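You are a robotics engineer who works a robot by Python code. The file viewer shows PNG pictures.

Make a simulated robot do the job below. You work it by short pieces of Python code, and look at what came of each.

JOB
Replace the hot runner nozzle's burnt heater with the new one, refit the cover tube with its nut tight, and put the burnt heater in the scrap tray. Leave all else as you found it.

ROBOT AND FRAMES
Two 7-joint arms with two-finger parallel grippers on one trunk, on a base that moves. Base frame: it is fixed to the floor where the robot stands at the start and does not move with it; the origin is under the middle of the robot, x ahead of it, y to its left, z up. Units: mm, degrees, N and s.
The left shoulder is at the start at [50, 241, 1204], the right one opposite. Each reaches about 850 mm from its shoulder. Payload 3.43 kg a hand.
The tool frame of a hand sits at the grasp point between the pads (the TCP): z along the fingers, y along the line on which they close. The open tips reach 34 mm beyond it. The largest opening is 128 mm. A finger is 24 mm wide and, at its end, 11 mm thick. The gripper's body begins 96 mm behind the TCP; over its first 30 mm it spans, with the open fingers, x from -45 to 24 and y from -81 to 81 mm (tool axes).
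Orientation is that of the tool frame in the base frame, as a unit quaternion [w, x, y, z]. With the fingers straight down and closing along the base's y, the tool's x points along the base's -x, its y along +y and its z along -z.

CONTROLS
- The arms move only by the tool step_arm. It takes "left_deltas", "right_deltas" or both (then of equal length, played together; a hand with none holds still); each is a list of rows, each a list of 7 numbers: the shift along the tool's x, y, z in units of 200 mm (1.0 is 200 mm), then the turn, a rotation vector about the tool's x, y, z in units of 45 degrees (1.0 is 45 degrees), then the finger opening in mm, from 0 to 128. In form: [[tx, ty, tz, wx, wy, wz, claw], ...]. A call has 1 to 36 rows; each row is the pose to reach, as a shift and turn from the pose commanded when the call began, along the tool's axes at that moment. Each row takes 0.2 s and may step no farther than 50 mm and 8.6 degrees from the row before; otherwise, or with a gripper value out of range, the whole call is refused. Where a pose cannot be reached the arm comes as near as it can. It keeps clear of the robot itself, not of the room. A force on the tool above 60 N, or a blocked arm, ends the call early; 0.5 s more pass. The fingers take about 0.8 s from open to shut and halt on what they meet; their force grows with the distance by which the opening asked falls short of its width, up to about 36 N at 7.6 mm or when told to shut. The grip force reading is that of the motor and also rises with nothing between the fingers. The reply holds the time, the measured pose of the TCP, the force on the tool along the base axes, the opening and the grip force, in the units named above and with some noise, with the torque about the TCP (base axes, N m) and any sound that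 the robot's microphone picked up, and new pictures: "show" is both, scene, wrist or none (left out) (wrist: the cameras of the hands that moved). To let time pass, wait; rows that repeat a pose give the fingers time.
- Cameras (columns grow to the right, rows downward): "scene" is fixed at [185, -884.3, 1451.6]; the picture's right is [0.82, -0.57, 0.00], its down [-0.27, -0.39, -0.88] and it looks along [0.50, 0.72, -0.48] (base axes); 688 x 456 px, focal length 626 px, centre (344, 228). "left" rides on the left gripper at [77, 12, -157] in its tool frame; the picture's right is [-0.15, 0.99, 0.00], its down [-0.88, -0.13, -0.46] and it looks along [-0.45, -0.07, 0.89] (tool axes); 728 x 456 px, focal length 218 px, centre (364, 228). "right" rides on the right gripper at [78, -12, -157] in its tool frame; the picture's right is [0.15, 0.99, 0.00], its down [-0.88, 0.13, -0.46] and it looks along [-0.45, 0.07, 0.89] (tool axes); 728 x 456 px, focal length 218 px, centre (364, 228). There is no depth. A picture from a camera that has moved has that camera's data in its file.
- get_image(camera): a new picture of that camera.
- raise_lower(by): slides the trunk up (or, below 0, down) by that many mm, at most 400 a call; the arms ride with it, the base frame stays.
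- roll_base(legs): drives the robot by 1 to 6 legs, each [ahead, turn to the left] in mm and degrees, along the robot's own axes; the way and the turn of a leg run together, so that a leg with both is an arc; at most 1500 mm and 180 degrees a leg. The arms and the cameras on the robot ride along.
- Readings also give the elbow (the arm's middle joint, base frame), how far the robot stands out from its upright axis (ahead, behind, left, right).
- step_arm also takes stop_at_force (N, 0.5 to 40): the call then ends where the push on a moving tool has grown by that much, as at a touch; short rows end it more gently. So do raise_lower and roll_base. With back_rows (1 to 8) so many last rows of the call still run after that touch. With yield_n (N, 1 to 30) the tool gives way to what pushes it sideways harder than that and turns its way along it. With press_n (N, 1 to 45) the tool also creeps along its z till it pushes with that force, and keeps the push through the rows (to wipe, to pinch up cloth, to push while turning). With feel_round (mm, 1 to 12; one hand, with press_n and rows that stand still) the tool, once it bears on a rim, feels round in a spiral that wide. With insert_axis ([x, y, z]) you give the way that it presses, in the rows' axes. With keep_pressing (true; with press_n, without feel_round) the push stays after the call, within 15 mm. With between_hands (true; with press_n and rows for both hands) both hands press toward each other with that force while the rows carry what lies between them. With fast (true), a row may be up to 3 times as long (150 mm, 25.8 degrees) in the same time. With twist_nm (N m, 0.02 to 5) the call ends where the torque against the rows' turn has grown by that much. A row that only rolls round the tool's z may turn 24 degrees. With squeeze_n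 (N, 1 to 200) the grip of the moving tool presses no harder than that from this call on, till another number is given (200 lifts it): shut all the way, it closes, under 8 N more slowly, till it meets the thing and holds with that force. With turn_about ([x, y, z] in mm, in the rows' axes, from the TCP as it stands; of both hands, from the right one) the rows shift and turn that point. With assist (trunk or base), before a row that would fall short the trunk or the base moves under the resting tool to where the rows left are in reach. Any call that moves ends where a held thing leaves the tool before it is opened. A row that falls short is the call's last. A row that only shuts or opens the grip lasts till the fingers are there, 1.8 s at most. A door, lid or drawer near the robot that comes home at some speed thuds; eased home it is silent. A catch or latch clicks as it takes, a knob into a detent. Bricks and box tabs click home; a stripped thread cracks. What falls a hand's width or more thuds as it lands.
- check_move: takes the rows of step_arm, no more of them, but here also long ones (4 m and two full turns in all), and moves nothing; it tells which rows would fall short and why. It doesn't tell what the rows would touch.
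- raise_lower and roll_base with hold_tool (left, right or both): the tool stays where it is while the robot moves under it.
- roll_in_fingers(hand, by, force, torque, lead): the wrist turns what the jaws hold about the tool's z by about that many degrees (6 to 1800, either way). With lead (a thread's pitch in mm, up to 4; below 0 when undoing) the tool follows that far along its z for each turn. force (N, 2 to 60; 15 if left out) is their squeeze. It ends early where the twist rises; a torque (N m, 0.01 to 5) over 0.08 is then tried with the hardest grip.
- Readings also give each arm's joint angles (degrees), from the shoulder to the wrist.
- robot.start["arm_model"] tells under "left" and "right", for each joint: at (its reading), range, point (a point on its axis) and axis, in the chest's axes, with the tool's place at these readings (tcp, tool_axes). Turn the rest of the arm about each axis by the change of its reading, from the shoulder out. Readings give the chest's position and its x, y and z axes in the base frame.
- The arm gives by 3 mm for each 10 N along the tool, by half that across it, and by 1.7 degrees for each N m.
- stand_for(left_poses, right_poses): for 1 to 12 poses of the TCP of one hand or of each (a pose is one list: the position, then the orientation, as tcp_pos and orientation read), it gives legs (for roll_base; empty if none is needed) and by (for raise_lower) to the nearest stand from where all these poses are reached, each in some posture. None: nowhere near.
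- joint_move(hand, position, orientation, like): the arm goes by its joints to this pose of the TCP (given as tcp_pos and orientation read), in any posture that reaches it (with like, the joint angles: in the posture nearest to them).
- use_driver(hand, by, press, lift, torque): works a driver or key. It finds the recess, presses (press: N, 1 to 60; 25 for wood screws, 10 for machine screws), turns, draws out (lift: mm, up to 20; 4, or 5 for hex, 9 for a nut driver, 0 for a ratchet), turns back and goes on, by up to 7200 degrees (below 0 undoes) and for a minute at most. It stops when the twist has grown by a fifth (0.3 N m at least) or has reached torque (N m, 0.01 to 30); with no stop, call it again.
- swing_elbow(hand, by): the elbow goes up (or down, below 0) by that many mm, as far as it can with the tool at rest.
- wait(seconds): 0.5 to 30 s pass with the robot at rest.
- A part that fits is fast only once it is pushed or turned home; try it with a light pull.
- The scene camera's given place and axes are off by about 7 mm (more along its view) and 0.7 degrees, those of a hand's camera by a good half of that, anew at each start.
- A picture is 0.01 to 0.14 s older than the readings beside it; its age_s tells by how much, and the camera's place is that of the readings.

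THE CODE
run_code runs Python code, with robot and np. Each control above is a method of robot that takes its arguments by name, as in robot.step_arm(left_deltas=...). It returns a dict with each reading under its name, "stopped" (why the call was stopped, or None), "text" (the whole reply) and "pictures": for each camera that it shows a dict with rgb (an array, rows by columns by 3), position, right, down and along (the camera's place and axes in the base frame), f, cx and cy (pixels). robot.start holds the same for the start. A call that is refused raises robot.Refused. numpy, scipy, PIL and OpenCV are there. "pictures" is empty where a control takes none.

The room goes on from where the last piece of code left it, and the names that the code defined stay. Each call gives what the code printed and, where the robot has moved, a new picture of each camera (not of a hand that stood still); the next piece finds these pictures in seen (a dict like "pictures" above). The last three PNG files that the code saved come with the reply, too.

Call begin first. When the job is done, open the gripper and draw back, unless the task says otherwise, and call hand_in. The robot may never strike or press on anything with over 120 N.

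Request:
begin()

```text
The code runs in /workdir/runs/start0.
time: 0.0
left_tcp_pos: [427.3, 102.3, 1139.2]
left_orientation: [0.0, 0.0, 1.0, 0.0]
left_contact_force: [0.4, 0.1, 0.2]
left_wrist_torque: [-0.01, 0.02, 0.02]
left_width: 128.0
left_grip_force: 0.1
left_joint angles: [114.2, 28.5, -89.7, 96.0, -67.5, 99.3, -110.6]
left_elbow: [304.6, 371.1, 1318.7]
right_tcp_pos: [306.6, -211.3, 1157.1]
right_orientation: [0.0, 0.0, 1.0, 0.0]
right_contact_force: [0.3, -0.1, 0.1]
right_wrist_torque: [0.02, -0.01, -0.01]
right_width: 128.2
right_grip_force: 0.0
right_joint angles: [-7.8, 141.8, 35.2, 124.3, -36.6, 76.1, -131.9]
right_elbow: [99.7, -423.0, 1450.3]
trunk travel left (down, up): [-375.0, 26.0]
robot x, y, heading: [2.8, 4.7, 0.2]
stands out: [473.0, 280.0, 430.0, 495.0]
chest position: [1.1, 0.5, 1201.7]
chest axes: [[1.0, 0.0, 0.0], [0.0, 1.0, 0.0], [0.0, 0.0, 1.0]]
at 0 s; pictures: scene, right, left
```

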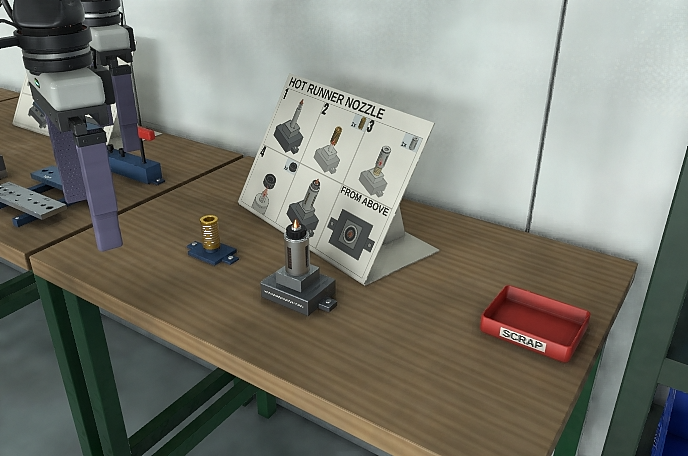

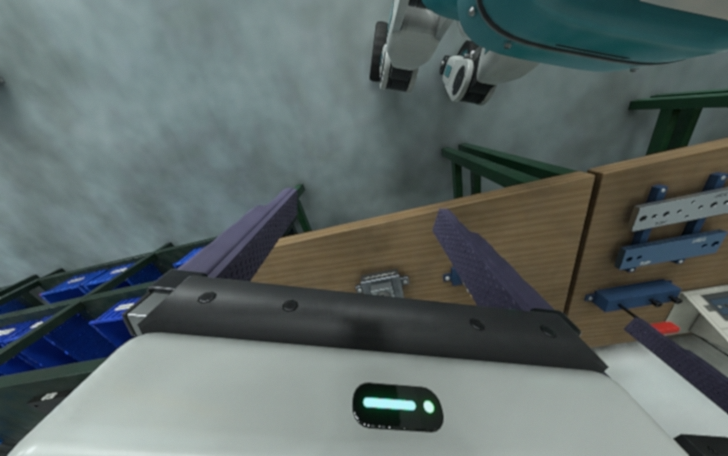

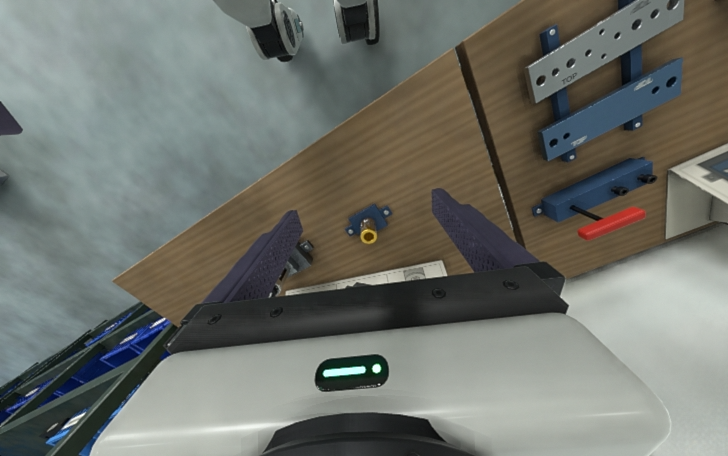

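```python
from PIL import Image
import cv2
print(robot.start.keys())
print(robot.start['arm_model'])
P=robot.start['pictures']
for k,v in P.items():
    print(k,{a:b for a,b in v.items() if a!='rgb'})
def crop(p,x0,y0,x1,y1,s,name):
    im=Image.fromarray(p['rgb'] if isinstance(p,dict) else p).crop((x0,y0,x1,y1))
    im=im.resize((int((x1-x0)*s),int((y1-y0)*s)),Image.BICUBIC)
    im.save(name)
crop(P['scene'],230,65,450,295,4.5,'a.png')
crop(P['scene'],170,190,360,325,6,'b.png')
```

```text
dict_keys(['stopped', 'text', 'time', 'left_tcp_pos', 'left_orientation', 'left_contact_force', 'left_wrist_torque', 'left_width', 'left_grip_force', 'left_joint angles', 'left_elbow', 'right_tcp_pos', 'right_orientation', 'right_contact_force', 'right_wrist_torque', 'right_width', 'right_grip_force', 'right_joint angles', 'right_elbow', 'trunk travel left (down, up)', 'robot x, y, heading', 'stands out', 'chest position', 'chest axes', 'pictures', 'arm_model'])
{'left': {'at': [114.16, 28.54, -89.67, 95.97, -67.49, 99.29, -110.62], 'range': [[-66.0, 170.0], [-23.0, 147.0], [-147.0, 147.0], [2.0, 144.0], [-164.0, 164.0], [-115.0, 115.0], [-172.0, 172.0]], 'point': [[50.0, 176.7, 0.0], [50.0, 241.1, 0.0], [124.5, 285.6, 33.4], [307.2, 371.7, 115.5], [357.4, 290.7, 138.6], [428.3, 102.3, 171.7], [428.4, 102.3, 116.7]], 'axis': [[0.0, -1.0, 0.0], [-0.4093, 0.0, 0.9124], [-0.8016, -0.4777, -0.3595], [0.4118, -0.0051, -0.9113], [-0.3477, 0.9234, -0.1623], [0.9358, 0.3525, 0.0008], [-0.001, 0.0005, 1.0]], 'slides': [False, False, False, False, False, False, False], 'tcp': [428.6, 102.2, -64.3], 'tool_axes': [[-1.0, -0.0005, -0.001], [-0.0005, 1.0, -0.0005], [0.001, -0.0005, -1.0]]}, 'right': {'at': [-7.85, 141.81, 35.18, 124.32, -36.63, 76.1, -131.9], 'range': [[-66.0, 170.0], [-23.0, 147.0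], [-147.0, 147.0], [2.0, 144.0], [-164.0, 164.0], [-115.0, 115.0], [-172.0, 172.0]], 'point': [[50.0, -176.8, 0.0], [50.0, -241.2, 0.0], [60.0, -298.6, 72.4], [100.4, -423.8, 246.2], [174.1, -359.5, 238.8], [306.4, -212.1, 189.8], [306.4, -212.1, 134.8]], 'axis': [[0.0, -1.0, 0.0], [-0.9906, 0.0, 0.1365], [0.1073, -0.6183, 0.7786], [-0.5017, 0.6424, 0.5793], [0.6484, 0.7226, -0.2398], [-0.7443, 0.6679, 0.0], [0.0003, 0.0004, -1.0]], 'slides': [False, False, False, False, False, False, False], 'tcp': [306.5, -212.0, -46.2], 'tool_axes': [[-1.0, 0.0001, -0.0003], [0.0001, 1.0, 0.0004], [0.0003, 0.0004, -1.0]]}}
scene {'position': array([ 185. , -884.3, 1451.6]), 'right': array([ 0.8228, -0.5683,  0.    ]), 'down': array([-0.2712, -0.3927, -0.8787]), 'along': array([ 0.4994,  0.7231, -0.4773]), 'f': 626.4, 'cx': 344.0, 'cy': 228.0, 'age_s': 0.026}
right {'position': array([ 229.9, -223.9, 1313.3]), 'right': array([-1.468e-01,  9.891e-01, -5.000e-04]), 'down': array([0.8803, 0.1309, 0.4559]), 'along': array([ 0.4511,  0.0664, -0.8901]), 'f': 217.5, 'cx': 364.0, 'cy': 228.0, 'age_s': 0.036}
left {'position': array([ 353.2,  114.3, 1296.3]), 'right': array([ 0.145 ,  0.9894, -0.0018]), 'down': array([ 0.8802, -0.1283,  0.457 ]), 'along': array([ 0.4519, -0.0679, -0.8895]), 'f': 217.5, 'cx': 364.0, 'cy': 228.0, 'age_s': 0.023}
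at 0 s; pictures: a.png, b.png
```

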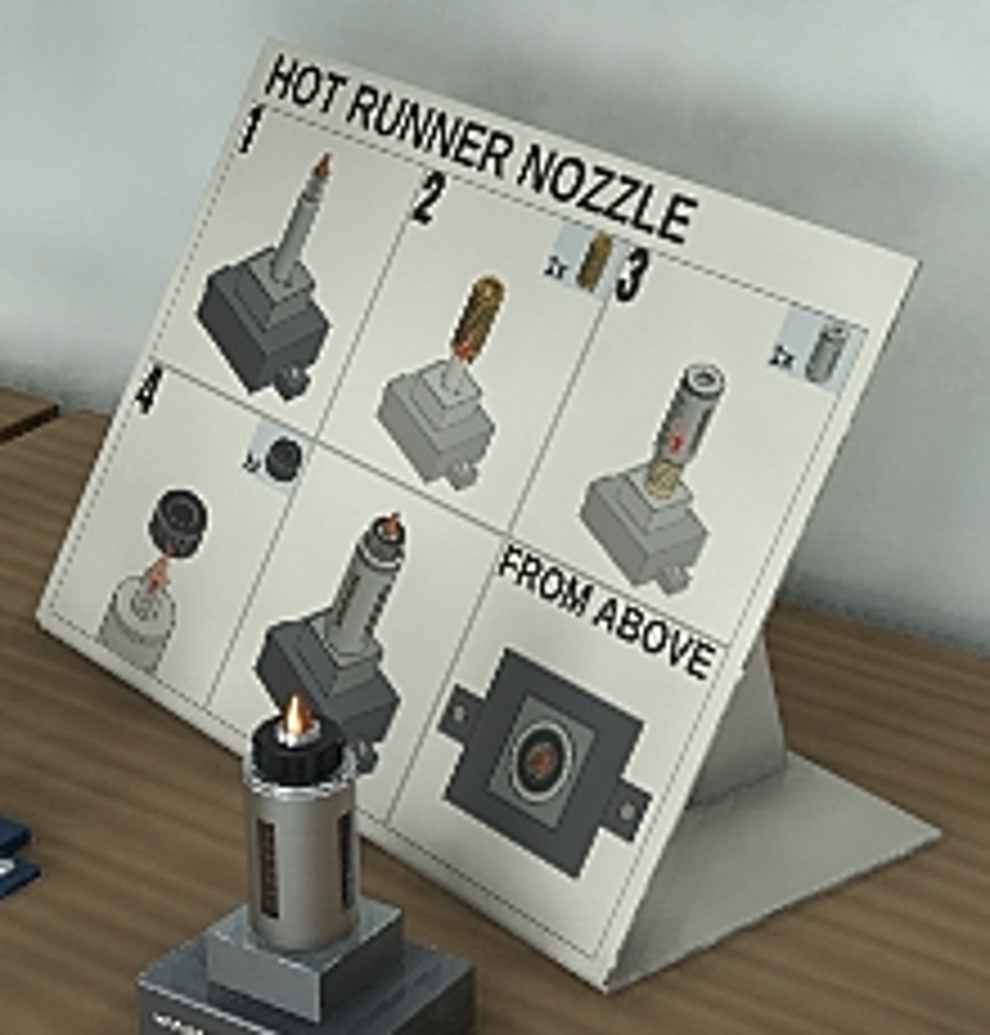

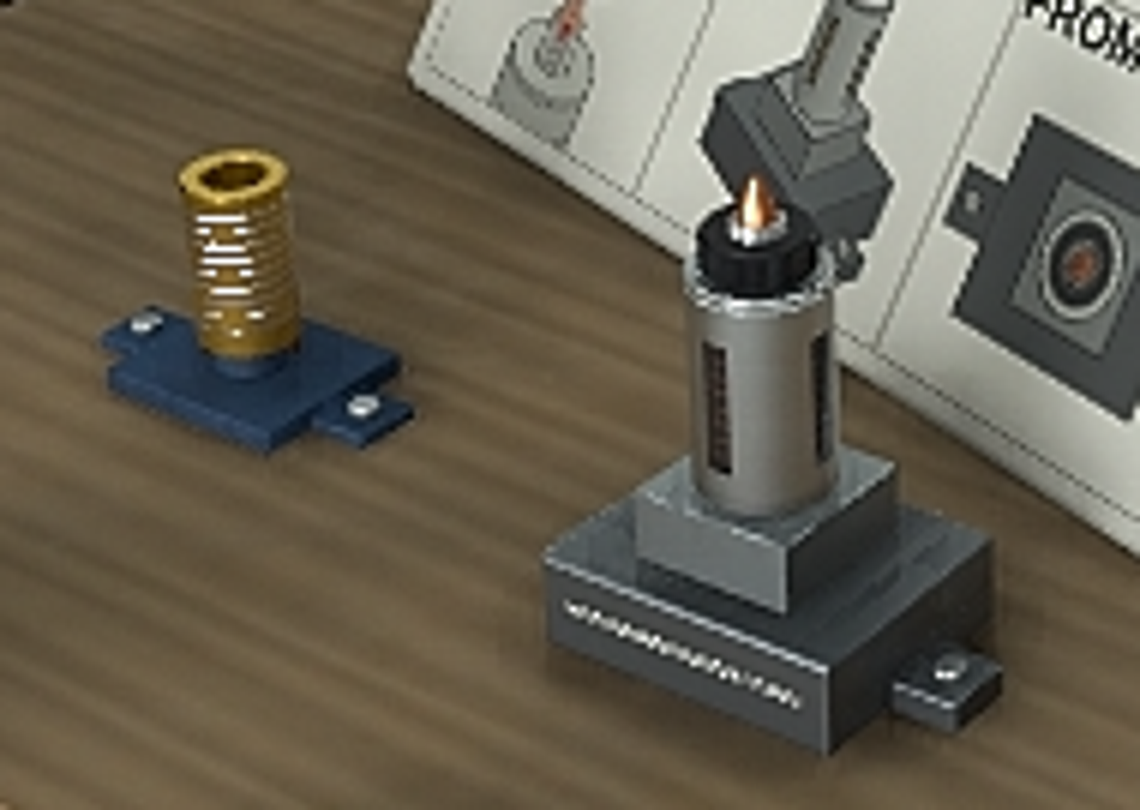

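```python
from scipy.spatial.transform import Rotation as Rot
np.set_printoptions(precision=2,suppress=True)
def ray(p,u,v):
    d=np.array(p['along'])+np.array(p['right'])*(u-p['cx'])/p['f']+np.array(p['down'])*(v-p['cy'])/p['f']
    return np.array(p['position'],float),d/np.linalg.norm(d)
def tri(*obs):
    A=np.zeros((3,3));b=np.zeros(3);rs=[]
    for p,u,v in obs:
        o,d=ray(p,u,v);M=np.eye(3)-np.outer(d,d);A+=M;b+=M@o;rs.append((o,M))
    x=np.linalg.solve(A,b)
    return x,[round(float(np.linalg.norm(M@(x-o))),2) for o,M in rs]
def onz(p,u,v,z):
    o,d=ray(p,u,v);return o+d*(z-o[2])/d[2]
def proj(p,X):
    d=np.array(X,float)-p['position'];z=d@p['along']
    return np.array([p['cx']+p['f']*(d@p['right'])/z,p['cy']+p['f']*(d@p['down'])/z])
print('heater top',tri((P['scene'],209,218.7),(P['left'],368.5,237)))
print('heater stand screw L',tri((P['scene'],194.3,243.5),(P['left'],387,212)))
print('heater stand screw R',tri((P['scene'],230.5,257.7),(P['left'],351,231)))
print('table corner',tri((P['scene'],29,256),(P['left'],456,47),(P['right'],588,171)))
crop(P['left'],250,170,460,310,5,'a.png')
crop(P['right'],330,230,500,330,6,'b.png')
```

```text
heater top (array([561.61,  91.84, 920.75]), [3.08, 3.08])
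heater stand screw L (array([543.58, 136.67, 852.57]), [2.8, 2.8])
heater stand screw R (array([578.43,  50.01, 852.47]), [3.24, 3.24])
table corner (array([269.46, 277.  , 840.26]), [5.79, 5.24, 9.17])
at 0 s; pictures: a.png, b.png
```

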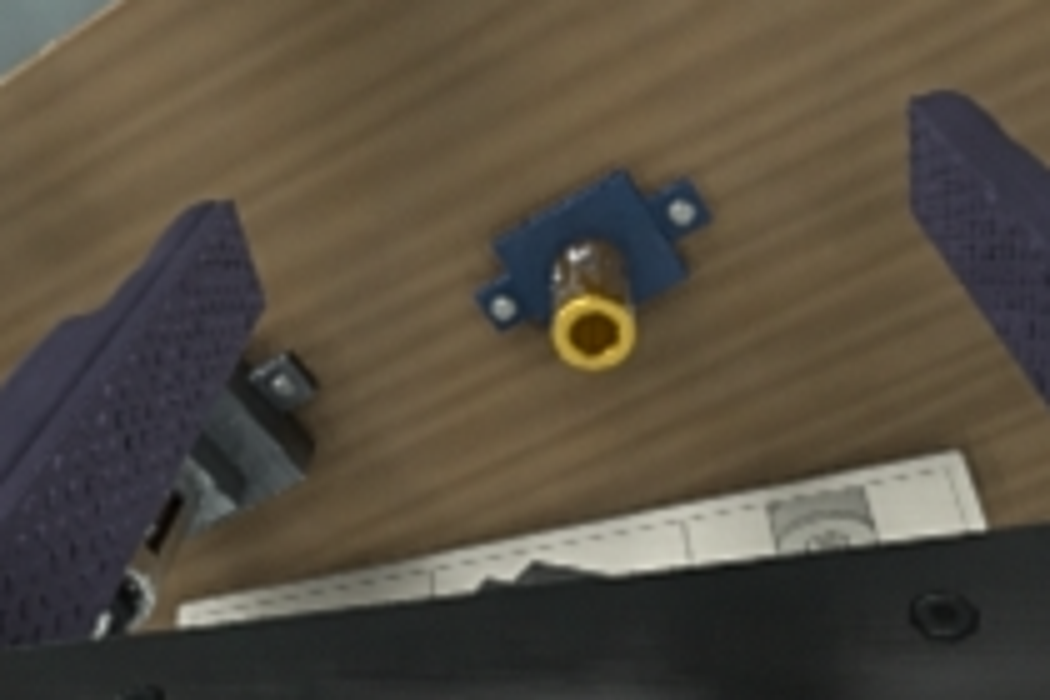

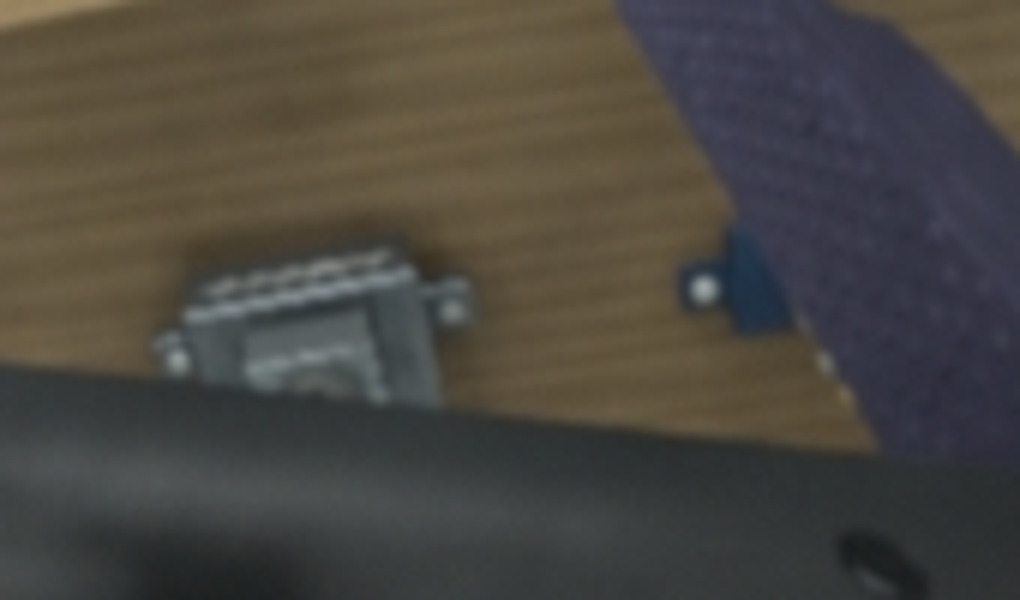

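```python
S=P['scene']
print('noz screw R',tri((S,328.3,301.3),(P['right'],359.5,289.5)))
print('noz screw L',tri((P['left'],306.3,246.5),(P['right'],405.7,281.7)))
for n,(u,v) in dict(tc1=(29,256),tfar=(636,263),tback=(243,157),tfront=(465,455),card1=(238,202),card2=(365,286),card3=(440,250),trayA=(480,329),trayB=(568,362),trayC=(590,325),nozA=(262,301),nozB=(308,316),nozC=(336,292)).items():
    print(n,onz(S,u,v,845))
c=np.array([600,-105.])
for z in range(900,1020,10):
    print(z,onz(S,295.8,219.5,z))
```

```text
noz screw R (array([ 645.69, -174.89,  858.69]), [3.03, 3.03])
noz screw L (array([599.4 , -58.05, 865.91]), [0.9, 0.9])
tc1 [271.32 279.78 845.  ]
tfar [1185.02 -381.59  845.  ]
tback [823.35 495.67 845.  ]
tfront [ 611.94 -525.24  845.  ]
card1 [696.09 265.48 845.  ]
card2 [ 729.94 -159.32  845.  ]
card3 [ 920.3  -141.56  845.  ]
trayA [ 806.63 -358.63  845.  ]
trayB [ 855.74 -486.87  845.  ]
trayC [ 956.92 -450.04  845.  ]
nozA [561.79 -97.69 845.  ]
nozB [ 603.05 -176.88  845.  ]
nozC [ 678.32 -145.96  845.  ]
900 [706.25  30.92 900.  ]
910 [696.8   14.33 910.  ]
920 [687.35  -2.26 920.  ]
930 [677.9  -18.85 930.  ]
940 [668.45 -35.45 940.  ]
950 [659.   -52.04 950.  ]
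960 [649.55 -68.63 960.  ]
970 [640.1  -85.22 970.  ]
980 [ 630.65 -101.82  980.  ]
990 [ 621.2  -118.41  990.  ]
1000 [ 611.75 -135.   1000.  ]
1010 [ 602.3  -151.59 1010.  ]
at 0 s; pictures: none, as the robot has not moved
```

```python
last=robot.start
def q2R(q): return Rot.from_quat([q[1],q[2],q[3],q[0]])
def R2q(R):
    q=R.as_quat();return [q[3],q[0],q[1],q[2]]
DOWN=q2R([0,0,1,0])
def yaw(a): return Rot.from_euler('z',a,degrees=True)*DOWN
W={'left':128,'right':128}
def pose(h,r=None):
    r=r or last
    return np.array(r[h+'_tcp_pos'],float),q2R(r[h+'_orientation'])
def rep(h,r=None):
    r=r or last
    p,R=pose(h,r)
    e=(R*DOWN.inv()).as_euler('xyz',degrees=True)
    print(h,'t',r['time'],'p',p,'rpy',e,'F',r[h+'_contact_force'],'T',r[h+'_wrist_torque'],'w',r[h+'_width'],'g',r[h+'_grip_force'],'stop',r['stopped'])
def mkrows(h,pos=None,R=None,w=None,step=30,astep=6,hold=0):
    p0,R0=pose(h)
    pos=p0 if pos is None else np.array(pos,float)
    R=R0 if R is None else R
    d=R0.inv().apply(pos-p0); rv=(R0.inv()*R).as_rotvec(degrees=True)
    n=int(max(1,np.ceil(np.linalg.norm(d)/step),np.ceil(np.linalg.norm(rv)/astep)))
    w=W[h] if w is None else w
    rows=[list(d*k/n/200)+list(rv*k/n/45)+[w] for k in range(1,n+1)]
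    rows+= [rows[-1]]*hold
    return [[float(x) for x in r] for r in rows]
def goto(h,pos=None,R=None,w=None,step=30,astep=6,hold=0,quiet=False,**kw):
    global last
    rows=mkrows(h,pos,R,w,step,astep,hold)
    if w is not None: W[h]=w
    last=robot.step_arm(**{h+'_deltas':rows},**kw)
    if not quiet: rep(h)
    return last
def rel(h,d,w=None,step=30,hold=0,quiet=False,**kw):
    # pure shift in base axes from the commanded pose
    global last
    p0,R0=pose(h); d=R0.inv().apply(np.array(d,float))
    n=int(max(1,np.ceil(np.linalg.norm(d)/step)))
    if w is not None: W[h]=w
    rows=[[float(x) for x in d*k/n/200]+[0,0,0,W[h]] for k in range(1,n+1)]
    rows+=[rows[-1]]*hold
    last=robot.step_arm(**{h+'_deltas':rows},**kw)
    if not quiet: rep(h)
    return last
def img(c):
    r=robot.get_image(camera=c)
    return r['pictures'][c]
r=goto('right',[560,-116,1100],DOWN,hold=2)
print(r['text'])
A1=img('right')
crop(A1,264,130,464,310,5,'a.png')
```

```text
right t 1.9 p [ 468.9 -150.1 1119.7] rpy [0. 0. 0.] F [0.7, 0.3, 0.1] T [0.02, -0.05, -0.01] w 128.2 g 0.1 stop None
time: 1.9
left_tcp_pos: [426.8, 102.4, 1139.5]
left_orientation: [0.0, 0.0, 1.0, 0.0]
left_contact_force: [-0.4, -0.2, 0.0]
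left_wrist_torque: [-0.02, -0.01, 0.04]
left_width: 128.0
left_grip_force: 0.0
left_joint angles: [114.2, 28.5, -89.6, 95.9, -67.5, 99.3, -110.6]
left_elbow: [304.6, 371.1, 1318.7]
right_tcp_pos: [468.9, -150.1, 1119.7]
right_orientation: [0.0, 0.0, 1.0, 0.0]
right_contact_force: [0.7, 0.3, 0.1]
right_wrist_torque: [0.02, -0.05, -0.01]
right_width: 128.2
right_grip_force: 0.1
right_joint angles: [-65.6, 146.9, 83.8, 91.2, -69.4, 96.8, -121.7]
right_elbow: [296.6, -393.4, 1312.8]
right hand out of reach, approached as far as the arm can: row 7 (row 7: joint 1, 2 at its end (1 is at the shoulder); short by 15.0 mm and 0.0 degrees)
right joints allow a turn about the tool's z of: [290.0, -50.0]
trunk travel left (down, up): [-375.0, 26.0]
robot x, y, heading: [2.7, 4.7, 0.2]
stands out: [516.0, 280.0, 430.0, 458.0]
chest position: [0.6, 0.7, 1201.3]
chest axes: [[1.0, 0.0, 0.0005], [0.0, 1.0, -0.0002], [-0.0005, 0.0002, 1.0]]
at 2 s; pictures: scene, right, a.png
```

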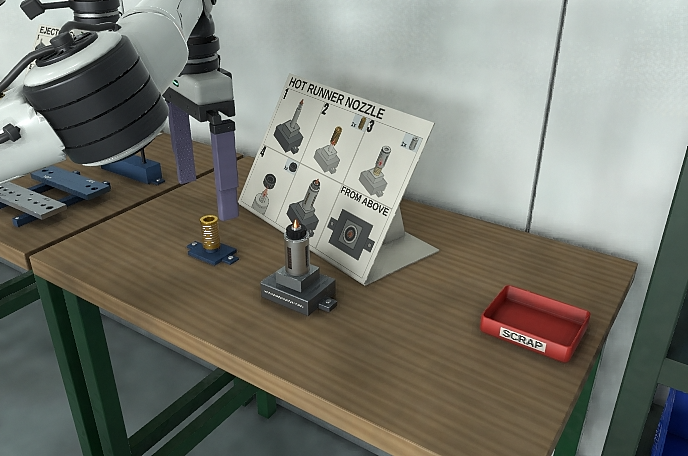

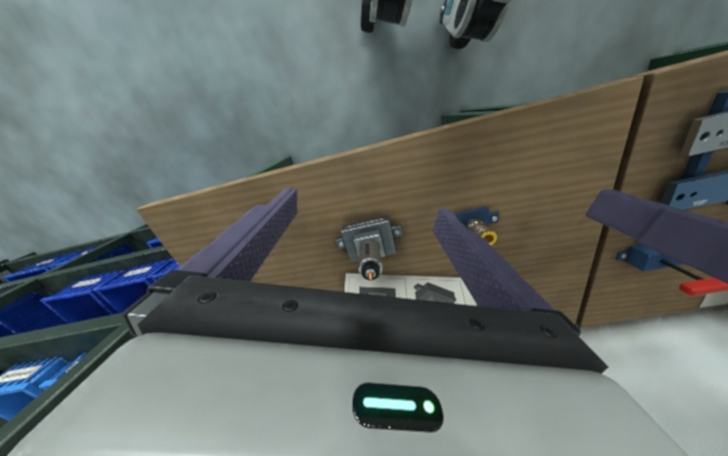

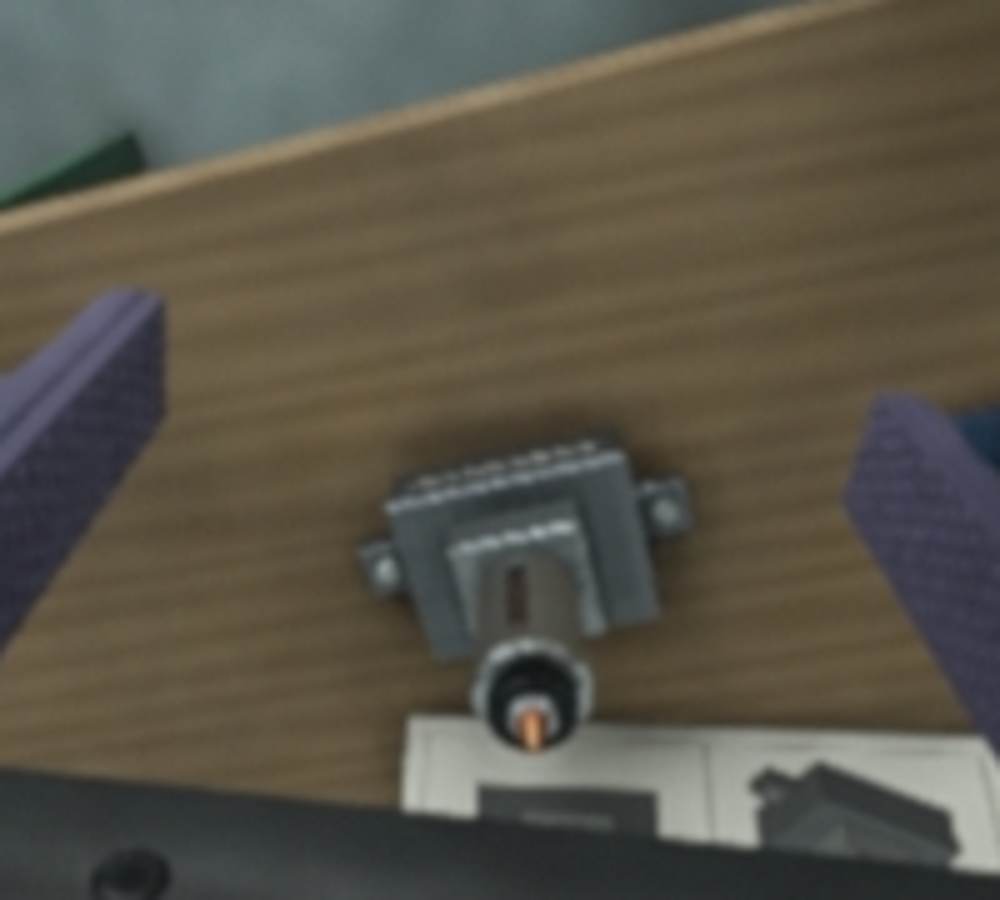

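```python
AM=robot.start['arm_model']
def fk(h,q,full=False):
    m=AM[h];R=Rot.identity();t=np.zeros(3);pts=[]
    for i in range(7):
        a=np.array(m['axis'][i]);a=a/np.linalg.norm(a);p=np.array(m['point'][i])
        pts.append(R.apply(p)+t)
        Ri=Rot.from_rotvec(a*np.radians(q[i]-m['at'][i]))
        t=R.apply(p-Ri.apply(p))+t;R=R*Ri
    P_=R.apply(m['tcp'])+t;RR=R*Rot.from_matrix(np.array(m['tool_axes']).T)
    return (P_,RR,pts) if full else (P_,RR)
print(fk('right',last['right_joint angles'])[0]+last['chest position'])
print('tip',tri((S,295.8,219.5),(A1,370.8,279)))
for n,(p,u,v,z) in dict(wheelR=(A1,368,32,40),wheelL=(A1,458,47,40),wheelR2=(P['left'],275,60,40),wheelL2=(P['left'],360,43,40),leg=(P['right'],447,150,0),leg2=(P['right'],303,185,0),tcorner=(A1,138,208,845),tcornerL=(A1,646,74,845),tcornerl=(P['left'],113,281,845)).items():
    print(n,onz(p,u,v,z))
print(onz(S,120,456,0),onz(S,267,416,0))
for z in (1050,1075,1100,1125,1150): print(onz(S,434,122,z),onz(S,289,73,z))
```

```text
[ 470.21 -150.31 1117.61]
tip (array([ 625.67, -115.25,  990.08]), [3.32, 3.32])
wheelR [  62.35 -192.67   40.  ]
wheelL [ 54.52 214.15  40.  ]
wheelR2 [  62.52 -263.73   40.  ]
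wheelL2 [ 58.88 136.94  40.  ]
leg [328.84 270.75   0.  ]
leg2 [ 656.33 -541.32    0.  ]
tcorner [ 632.71 -612.3   845.  ]
tcornerL [262.55 285.56 845.  ]
tcornerl [ 643.41 -607.35  845.  ]
[378.86 542.27   0.  ] [805.71 438.16   0.  ]
[ 995.9   -19.15 1050.  ] [ 948.83  460.45 1050.  ]
[ 945.42  -73.01 1075.  ] [ 901.28  376.74 1075.  ]
[ 894.94 -126.86 1100.  ] [ 853.73  293.03 1100.  ]
[ 844.46 -180.72 1125.  ] [ 806.18  209.32 1125.  ]
[ 793.98 -234.58 1150.  ] [ 758.63  125.6  1150.  ]
at 2 s; pictures: none, as the robot has not moved
```

```python
from scipy.optimize import least_squares
def ik(h,pos,R,q0,wq=0.02):
    lo=np.array(AM[h]['range'])[:,0]+1;hi=np.array(AM[h]['range'])[:,1]-1
    q0=np.clip(q0,lo+.1,hi-.1)
    def f(q):
        p,RR=fk(h,q)
        return np.r_[p-pos,(R.inv()*RR).as_rotvec(degrees=True)*3,(q-q0)*wq]
    s=least_squares(f,q0,bounds=(lo,hi))
    return s.x,np.linalg.norm(s.fun[:6])
print(onz(P['left'],140,312,0),onz(P['right'],205,240,0),onz(P['right'],100,266,0),onz(A1,140,228,0))
for h,q0 in (('left',[114,28,-90,96,-67,99,-110]),('right',[114,28,90,96,67,99,110]),('right',[114,28,-90,96,-67,99,-110]),('right',[114,28,90,96,-67,99,-110])):
    print(h,q0,fk(h,q0)[0],fk(h,q0,True)[2][3])
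    for tgt in ([480,40,-240],[480,40,-100]):
        q,e=ik(h,np.array(tgt),DOWN,np.array(q0,float));print('   ',tgt,q,round(e,1),fk(h,q,True)[2][3])
```

```text
[ 1524.37 -1957.19     0.  ] [ 1151.91 -1210.41     0.  ] [ 1499.81 -2026.06     0.  ] [ 1252.34 -1526.97     0.  ]
left [114, 28, -90, 96, -67, 99, -110] [425.74  98.46 -67.63] [308.68 369.04 115.17]
    [480, 40, -240] [  97.18   16.25 -100.46   85.63  -82.42   82.17 -111.77] 0.0 [351.27 309.01  34.29]
    [480, 40, -100] [ 109.59   15.06  -92.95   79.77  -71.75   95.47 -114.9 ] 0.0 [337.33 302.38 101.18]
right [114, 28, 90, 96, 67, 99, 110] [ 190.53 -582.78 -172.36] [ 291.45 -404.38  107.57]
    [480, 40, -240] [ 92.45 -22.   146.    15.21  55.97  98.57 171.  ] 126.1 [ 342.07 -135.48   -3.98]
    [480, 40, -100] [109.11 -22.   146.    16.74  57.88 110.51 171.  ] 129.0 [ 330.94 -135.48   79.93]
right [114, 28, -90, 96, -67, 99, -110] [425.73 -98.61 -67.63] [ 308.55 -369.2   115.14]
    [480, 40, -240] [  96.62    2.07 -100.23   73.13  -80.69   82.44 -110.14] 0.0 [ 358.83 -232.86   32.3 ]
    [480, 40, -100] [ 109.39    0.78  -92.88   66.74  -71.13   95.25 -113.65] 0.0 [ 342.96 -225.57  102.1 ]
right [114, 28, 90, 96, -67, 99, -110] [  15.9  -582.81  219.83] [ 291.45 -404.38  107.57]
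    [480, 40, -240] [  65.93   -4.75  -55.26   73.15 -126.83  114.   -117.84] 0.0 [ 335.48 -199.25 -115.04]
    [480, 40, -100] [  91.53   -2.84  -64.36   66.75  -99.17  114.   -112.01] 0.0 [ 358.39 -207.97   16.87]
at 2 s; pictures: none, as the robot has not moved
```

```python
goto('right',[380,-230,1170],DOWN)
try:
    last=robot.joint_move(hand='right',position=[400,-200,1160],orientation=[0,0,1,0],like=[114,35,-90,96,-67,99,-110])
    print(last['text'])
except robot.Refused as e: print('refused',e)
```

```text
right t 3.4 p [ 380.6 -232.4 1170. ] rpy [ 0.11 -0.11  0.11] F [0.3, -0.1, -0.6] T [-0.01, 0.0, -0.01] w 128.2 g 0.0 stop None
time: 9.5
left_tcp_pos: [427.1, 102.5, 1139.3]
left_orientation: [0.0, 0.0, 1.0, 0.0]
left_contact_force: [0.0, -0.4, 0.7]
left_wrist_torque: [-0.02, -0.01, 0.01]
left_width: 128.0
left_grip_force: 0.0
left_joint angles: [114.2, 28.5, -89.6, 95.8, -67.4, 99.5, -110.6]
left_elbow: [306.8, 370.4, 1319.4]
right_tcp_pos: [399.1, -199.3, 1160.4]
right_orientation: [0.001, -0.001, 1.0, -0.001]
right_contact_force: [0.2, 0.6, -0.8]
right_wrist_torque: [-0.04, -0.01, 0.0]
right_width: 128.2
right_grip_force: 0.0
right_joint angles: [125.6, 45.4, -98.5, 105.5, -61.5, 99.8, -119.4]
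right_elbow: [239.4, -447.1, 1335.4]
trunk travel left (down, up): [-375.0, 26.0]
robot x, y, heading: [2.8, 4.7, 0.2]
stands out: [473.0, 280.0, 430.0, 512.0]
chest position: [-0.4, 0.5, 1202.0]
chest axes: [[1.0, 0.0, 0.0001], [0.0, 1.0, -0.0001], [-0.0001, 0.0001, 1.0]]
at 10 s; pictures: scene, right
```

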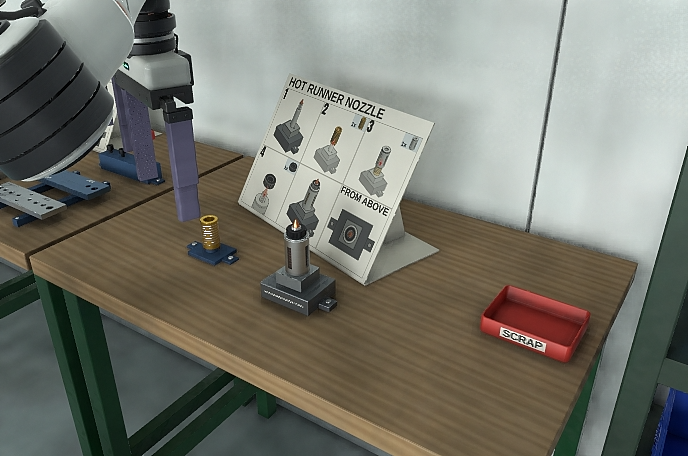

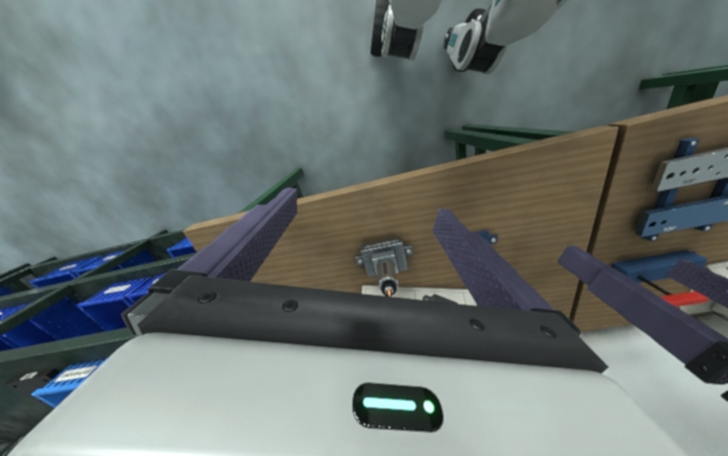

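```python
last=robot.roll_base(legs=[[0,-58],[380,0],[0,80]])
print(last['text'])
B1=img('left');B2=img('right')
Image.fromarray(B1['rgb']).save('a.png');Image.fromarray(B2['rgb']).save('b.png')
```

```text
time: 17.9
left_tcp_pos: [567.9, -75.8, 1138.8]
left_orientation: [0.0, -0.185, 0.983, 0.0]
left_contact_force: [0.9, -0.3, -0.2]
left_wrist_torque: [0.0, 0.01, 0.0]
left_width: 128.0
left_grip_force: 0.0
left_joint angles: [114.1, 28.5, -89.5, 95.8, -67.5, 99.5, -110.6]
left_elbow: [355.4, 129.4, 1317.5]
right_tcp_pos: [651.1, -367.2, 1157.8]
right_orientation: [0.002, -0.186, 0.983, 0.0]
right_contact_force: [0.2, 0.0, 0.0]
right_wrist_torque: [0.04, 0.0, -0.01]
right_width: 128.2
right_grip_force: 0.0
right_joint angles: [125.4, 45.3, -98.3, 105.4, -61.6, 99.8, -119.4]
right_elbow: [594.0, -654.9, 1336.5]
trunk travel left (down, up): [-374.0, 27.0]
robot x, y, heading: [204.9, -325.5, 21.4]
stands out: [474.0, 280.0, 429.0, 512.0]
chest position: [205.6, -326.4, 1201.8]
chest axes: [[0.9318, 0.363, 0.0], [-0.363, 0.9318, 0.0002], [0.0001, -0.0002, 1.0]]
at 18 s; pictures: scene, right, left, a.png, b.png
```

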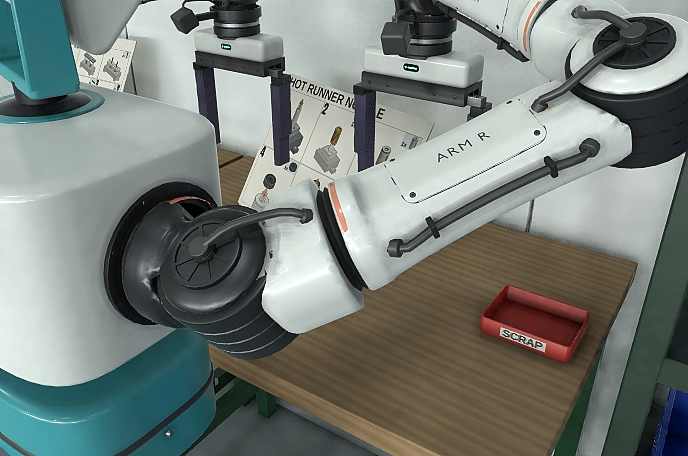

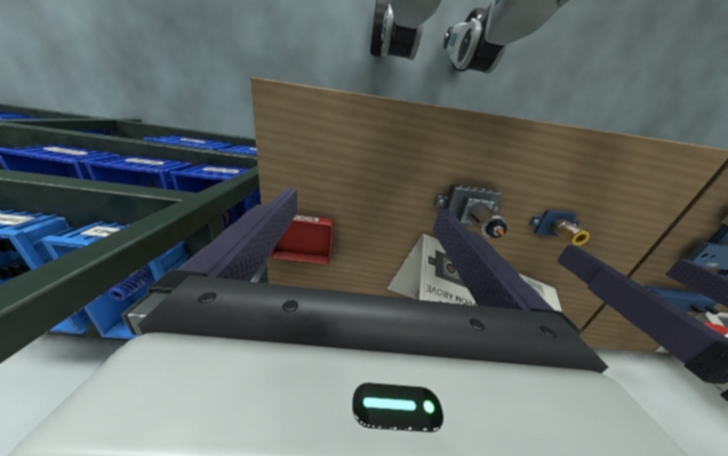

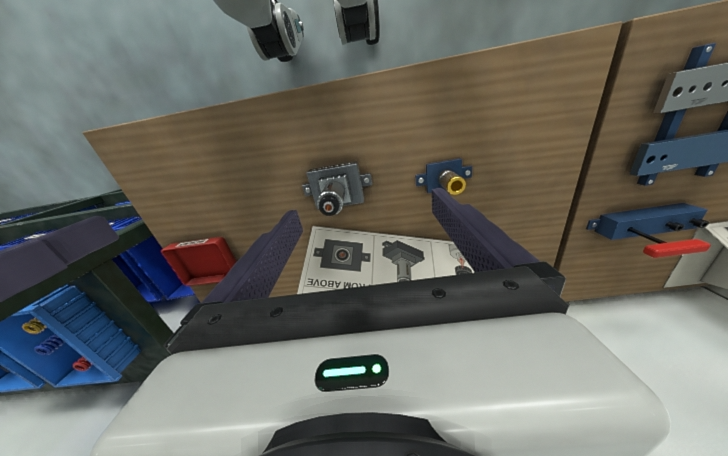

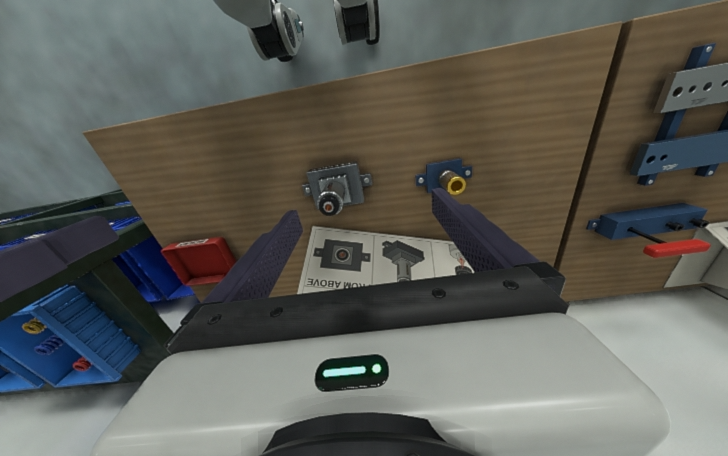

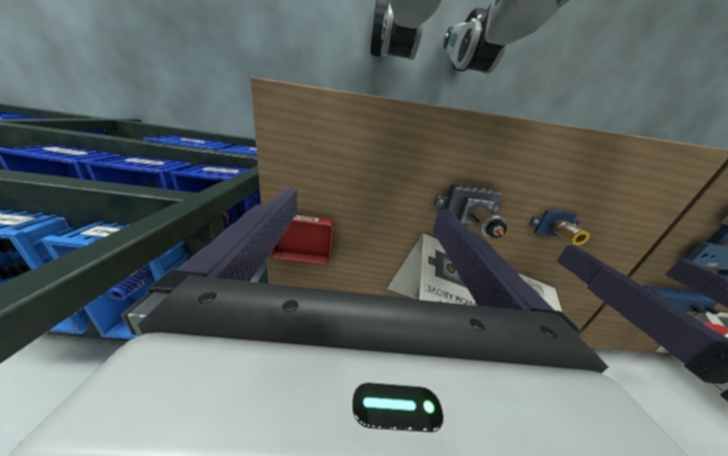

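```python
def plane(p,a,b):
    o,d1=ray(p,*a);_,d2=ray(p,*b);n=np.cross(d1,d2);n/=np.linalg.norm(n);return n,n@o
n1,c1=plane(B2,(258,172),(0,310));n2,c2=plane(S,(688,75),(600,456))
print(n1,n2,np.linalg.solve([n1[:2],n2[:2]],[c1-n1[2]*1000,c2-n2[2]*1000]))
print('tip',tri((B1,328.5,208),(B2,499,231),(A1,370.8,279)))
print('heater',tri((B1,456.5,186),(B2,581,238),(P['left'],368.5,237)))
HD=21.4
goto('left',[615,-110,1090],yaw(HD),hold=2)
C1=img('left');crop(C1,284,130,444,290,6,'a.png')
```

```text
[-0.57 -0.82  0.  ] [-0.45  0.89 -0.03] [ 824.87 -574.59]
tip (array([ 621.51, -118.27,  993.65]), [0.81, 4.57, 4.73])
heater (array([557.4 ,  89.41, 930.41]), [3.33, 3.36, 3.42])
left t 19.1 p [ 613.5 -108.  1090.3] rpy [ 0.02  0.11 21.32] F [-0.5, -0.7, -1.4] T [-0.02, 0.0, -0.01] w 128.0 g 0.1 stop None
at 19 s; pictures: scene, left, a.png
```

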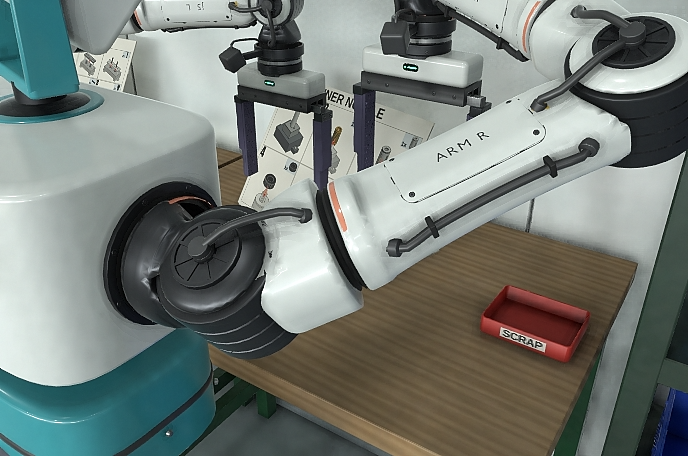

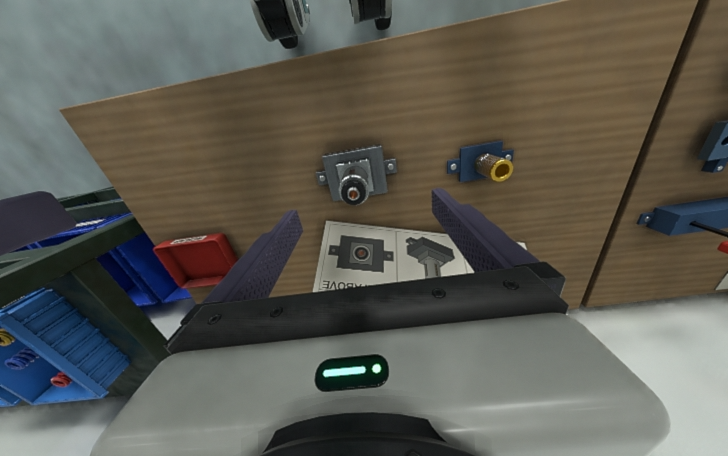

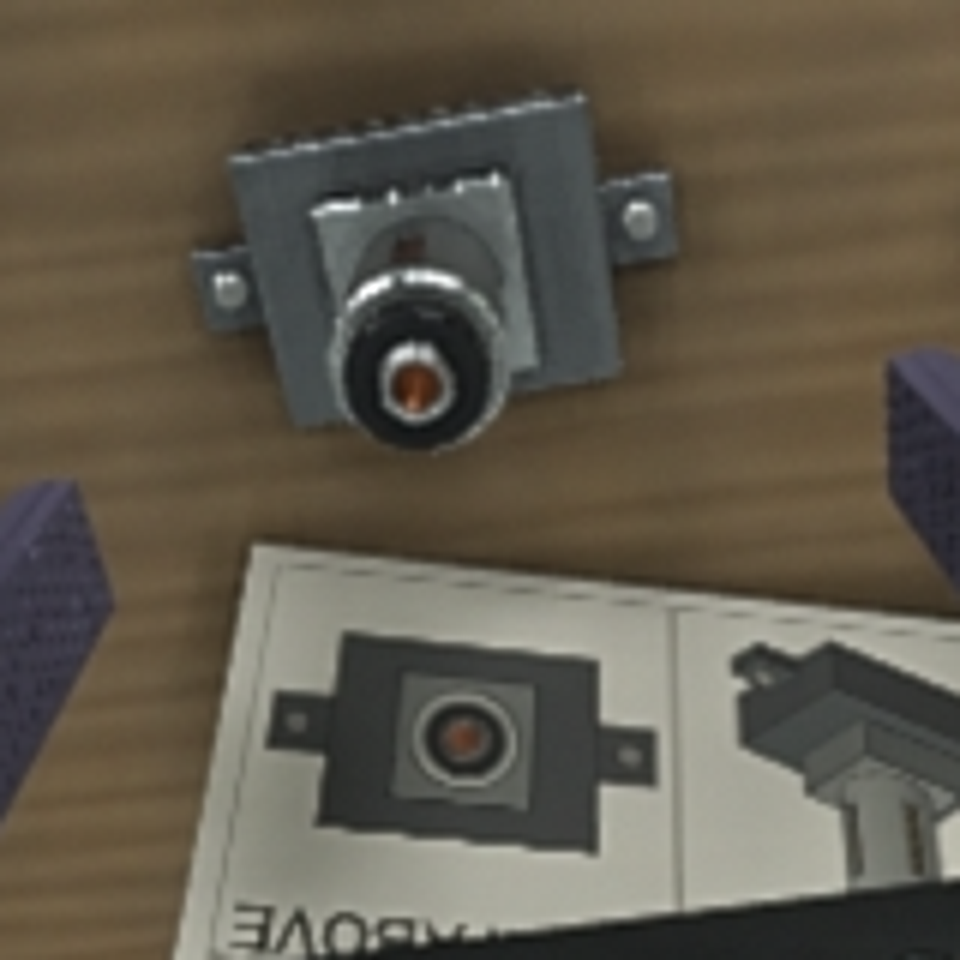

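```python
N=np.array([622.,-117.])
fw=np.array([np.cos(np.radians(HD)),np.sin(np.radians(HD)),0]);lf=np.array([-fw[1],fw[0],0])
def imgavg(c,n=3):
    ps=[img(c) for _ in range(n)]
    p=dict(ps[-1]);p['rgb']=np.mean([x['rgb'].astype(float) for x in ps],0).round().astype(np.uint8)
    for k in('position','right','down','along'):p[k]=np.mean([x[k] for x in ps],0)
    return p
VL=[]
def view(h,pos,R,L):
    goto(h,pos,R,hold=3)
    p=imgavg(h);p['tcp'],p['R']=pose(h);L.append(p);return p
def around(p,X,r,s):
    u,v=proj(p,X);u=int(round(u));v=int(round(v))
    return Image.fromarray(p['rgb']).crop((u-r,v-r,u+r,v+r)).resize((2*r*s,2*r*s),Image.BICUBIC),(u-r,v-r)
def sheet(ims,name,cols=3):
    w,h=ims[0].size;rows=(len(ims)+cols-1)//cols
    o=Image.new('RGB',(w*cols,h*rows))
    for i,m in enumerate(ims):o.paste(m,((i%cols)*w,(i//cols)*h))
    o.save(name)
for a in (0,-45,45,90):
    view('left',[*N,1045],yaw(HD+a),VL)
goto('left',[*N,1060],yaw(HD))
def tilt(a,y=HD): return Rot.from_euler('z',y,degrees=True)*Rot.from_euler('y',-a,degrees=True)*DOWN
print(tilt(30).apply([0,0,1]))
sheet([around(p,[*N,960],60,5)[0] for p in VL],'a.png',2)
```

```text
left t 20.1 p [ 622.  -117.7 1044.2] rpy [ 0.    0.   21.32] F [-0.6, 0.0, -0.1] T [0.04, -0.03, -0.01] w 128.0 g 0.0 stop None
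left t 22.4 p [ 623.6 -117.6 1045.9] rpy [  0.41  -0.27 -23.54] F [0.1, 0.3, -0.9] T [-0.01, -0.02, 0.01] w 128.0 g 0.1 stop None
left t 26.1 p [ 622.6 -117.3 1045.2] rpy [ 0.13  0.19 66.74] F [-0.3, -0.4, 0.8] T [0.03, 0.01, 0.04] w 128.0 g 0.0 stop None
left t 28.4 p [ 622.6 -117.4 1044.9] rpy [  0.03   0.16 111.19] F [0.1, 0.1, 0.1] T [-0.02, 0.0, 0.0] w 128.0 g 0.3 stop None
left t 31.8 p [ 620.  -117.2 1060.1] rpy [-0.25 -0.07 21.2 ] F [-1.0, -0.3, -0.6] T [0.0, 0.01, 0.0] w 128.0 g 0.1 stop None
[ 0.47  0.18 -0.87]
at 32 s; pictures: scene, left, a.png
```

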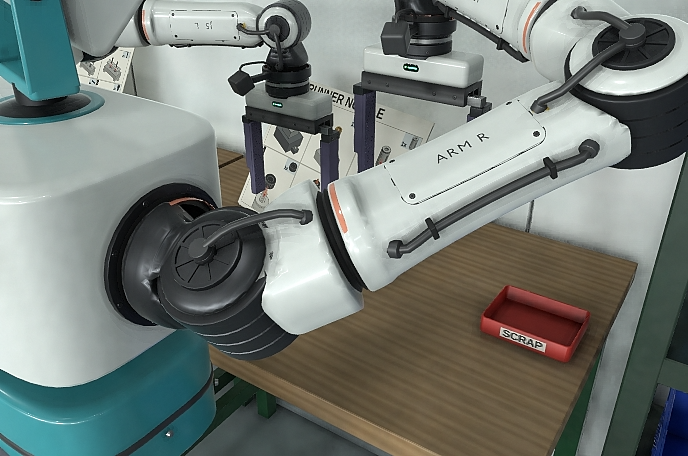

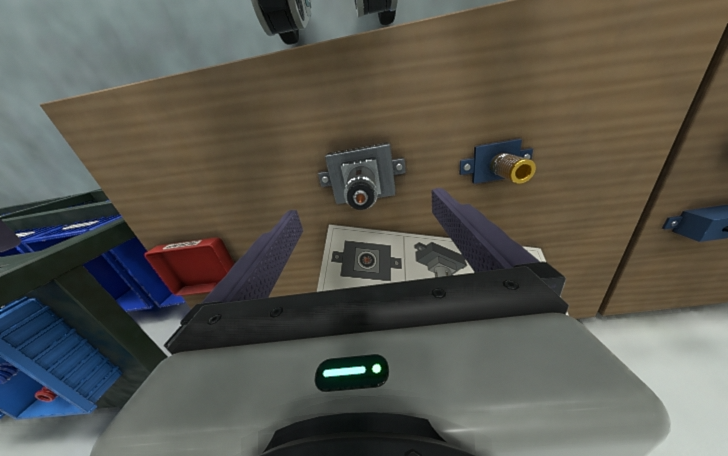

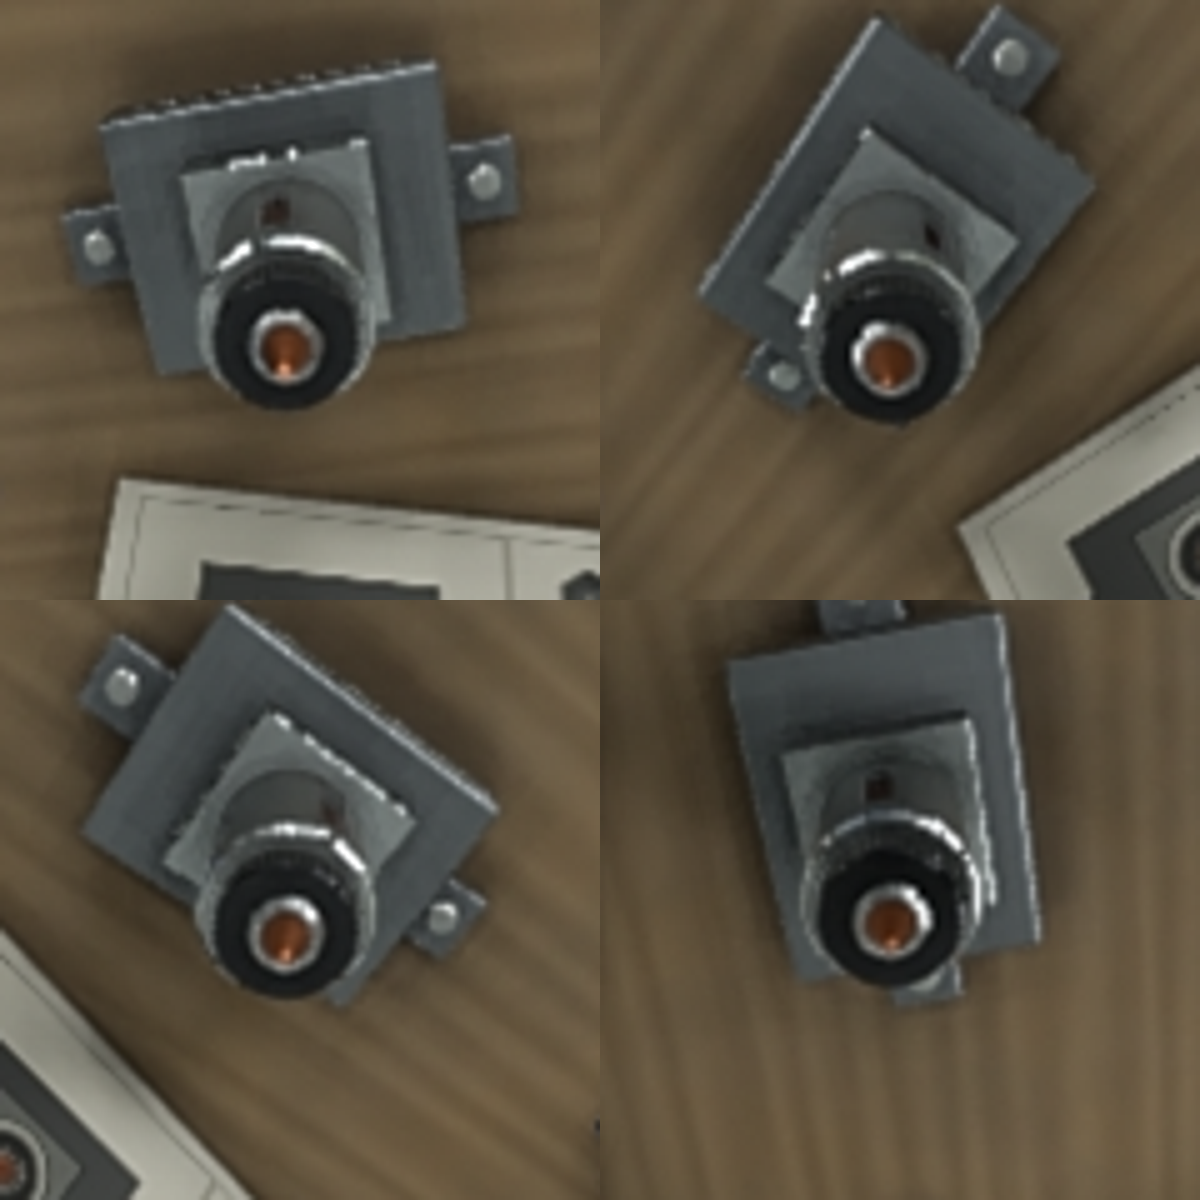

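```python
N3=np.array([*N,0])
goto('left',N3-60*fw+[0,0,1050],tilt(20))
p=view('left',N3-70*fw+[0,0,990],tilt(40),VL)
p=view('left',N3-45*fw+[0,0,935],tilt(40),VL)
im,o=around(p,[*N,915],90,6);im.rotate(180).save('a.png');print(o)
print(last['left_joint angles'],last['left_elbow'])
```

```text
left t 33.1 p [ 565.6 -138.8 1051.1] rpy [  0.32 -20.09  21.35] F [0.1, 0.5, 0.1] T [0.05, -0.03, -0.02] w 128.0 g 0.0 stop None
left t 34.6 p [ 556.6 -141.6  988.7] rpy [  0.   -39.75  21.69] F [0.1, -0.4, 0.1] T [-0.02, -0.02, -0.04] w 128.0 g 0.1 stop None
left t 35.9 p [ 581.5 -134.8  935.7] rpy [  0.3  -40.16  21.  ] F [-0.3, 0.1, 0.6] T [-0.01, 0.0, -0.03] w 128.0 g 0.0 stop None
(278, 132)
[101.1, 13.4, -118.2, 126.9, -133.6, 82.8, -56.6] [424.1, 77.1, 1252.9]
at 36 s; pictures: scene, left, a.png
```

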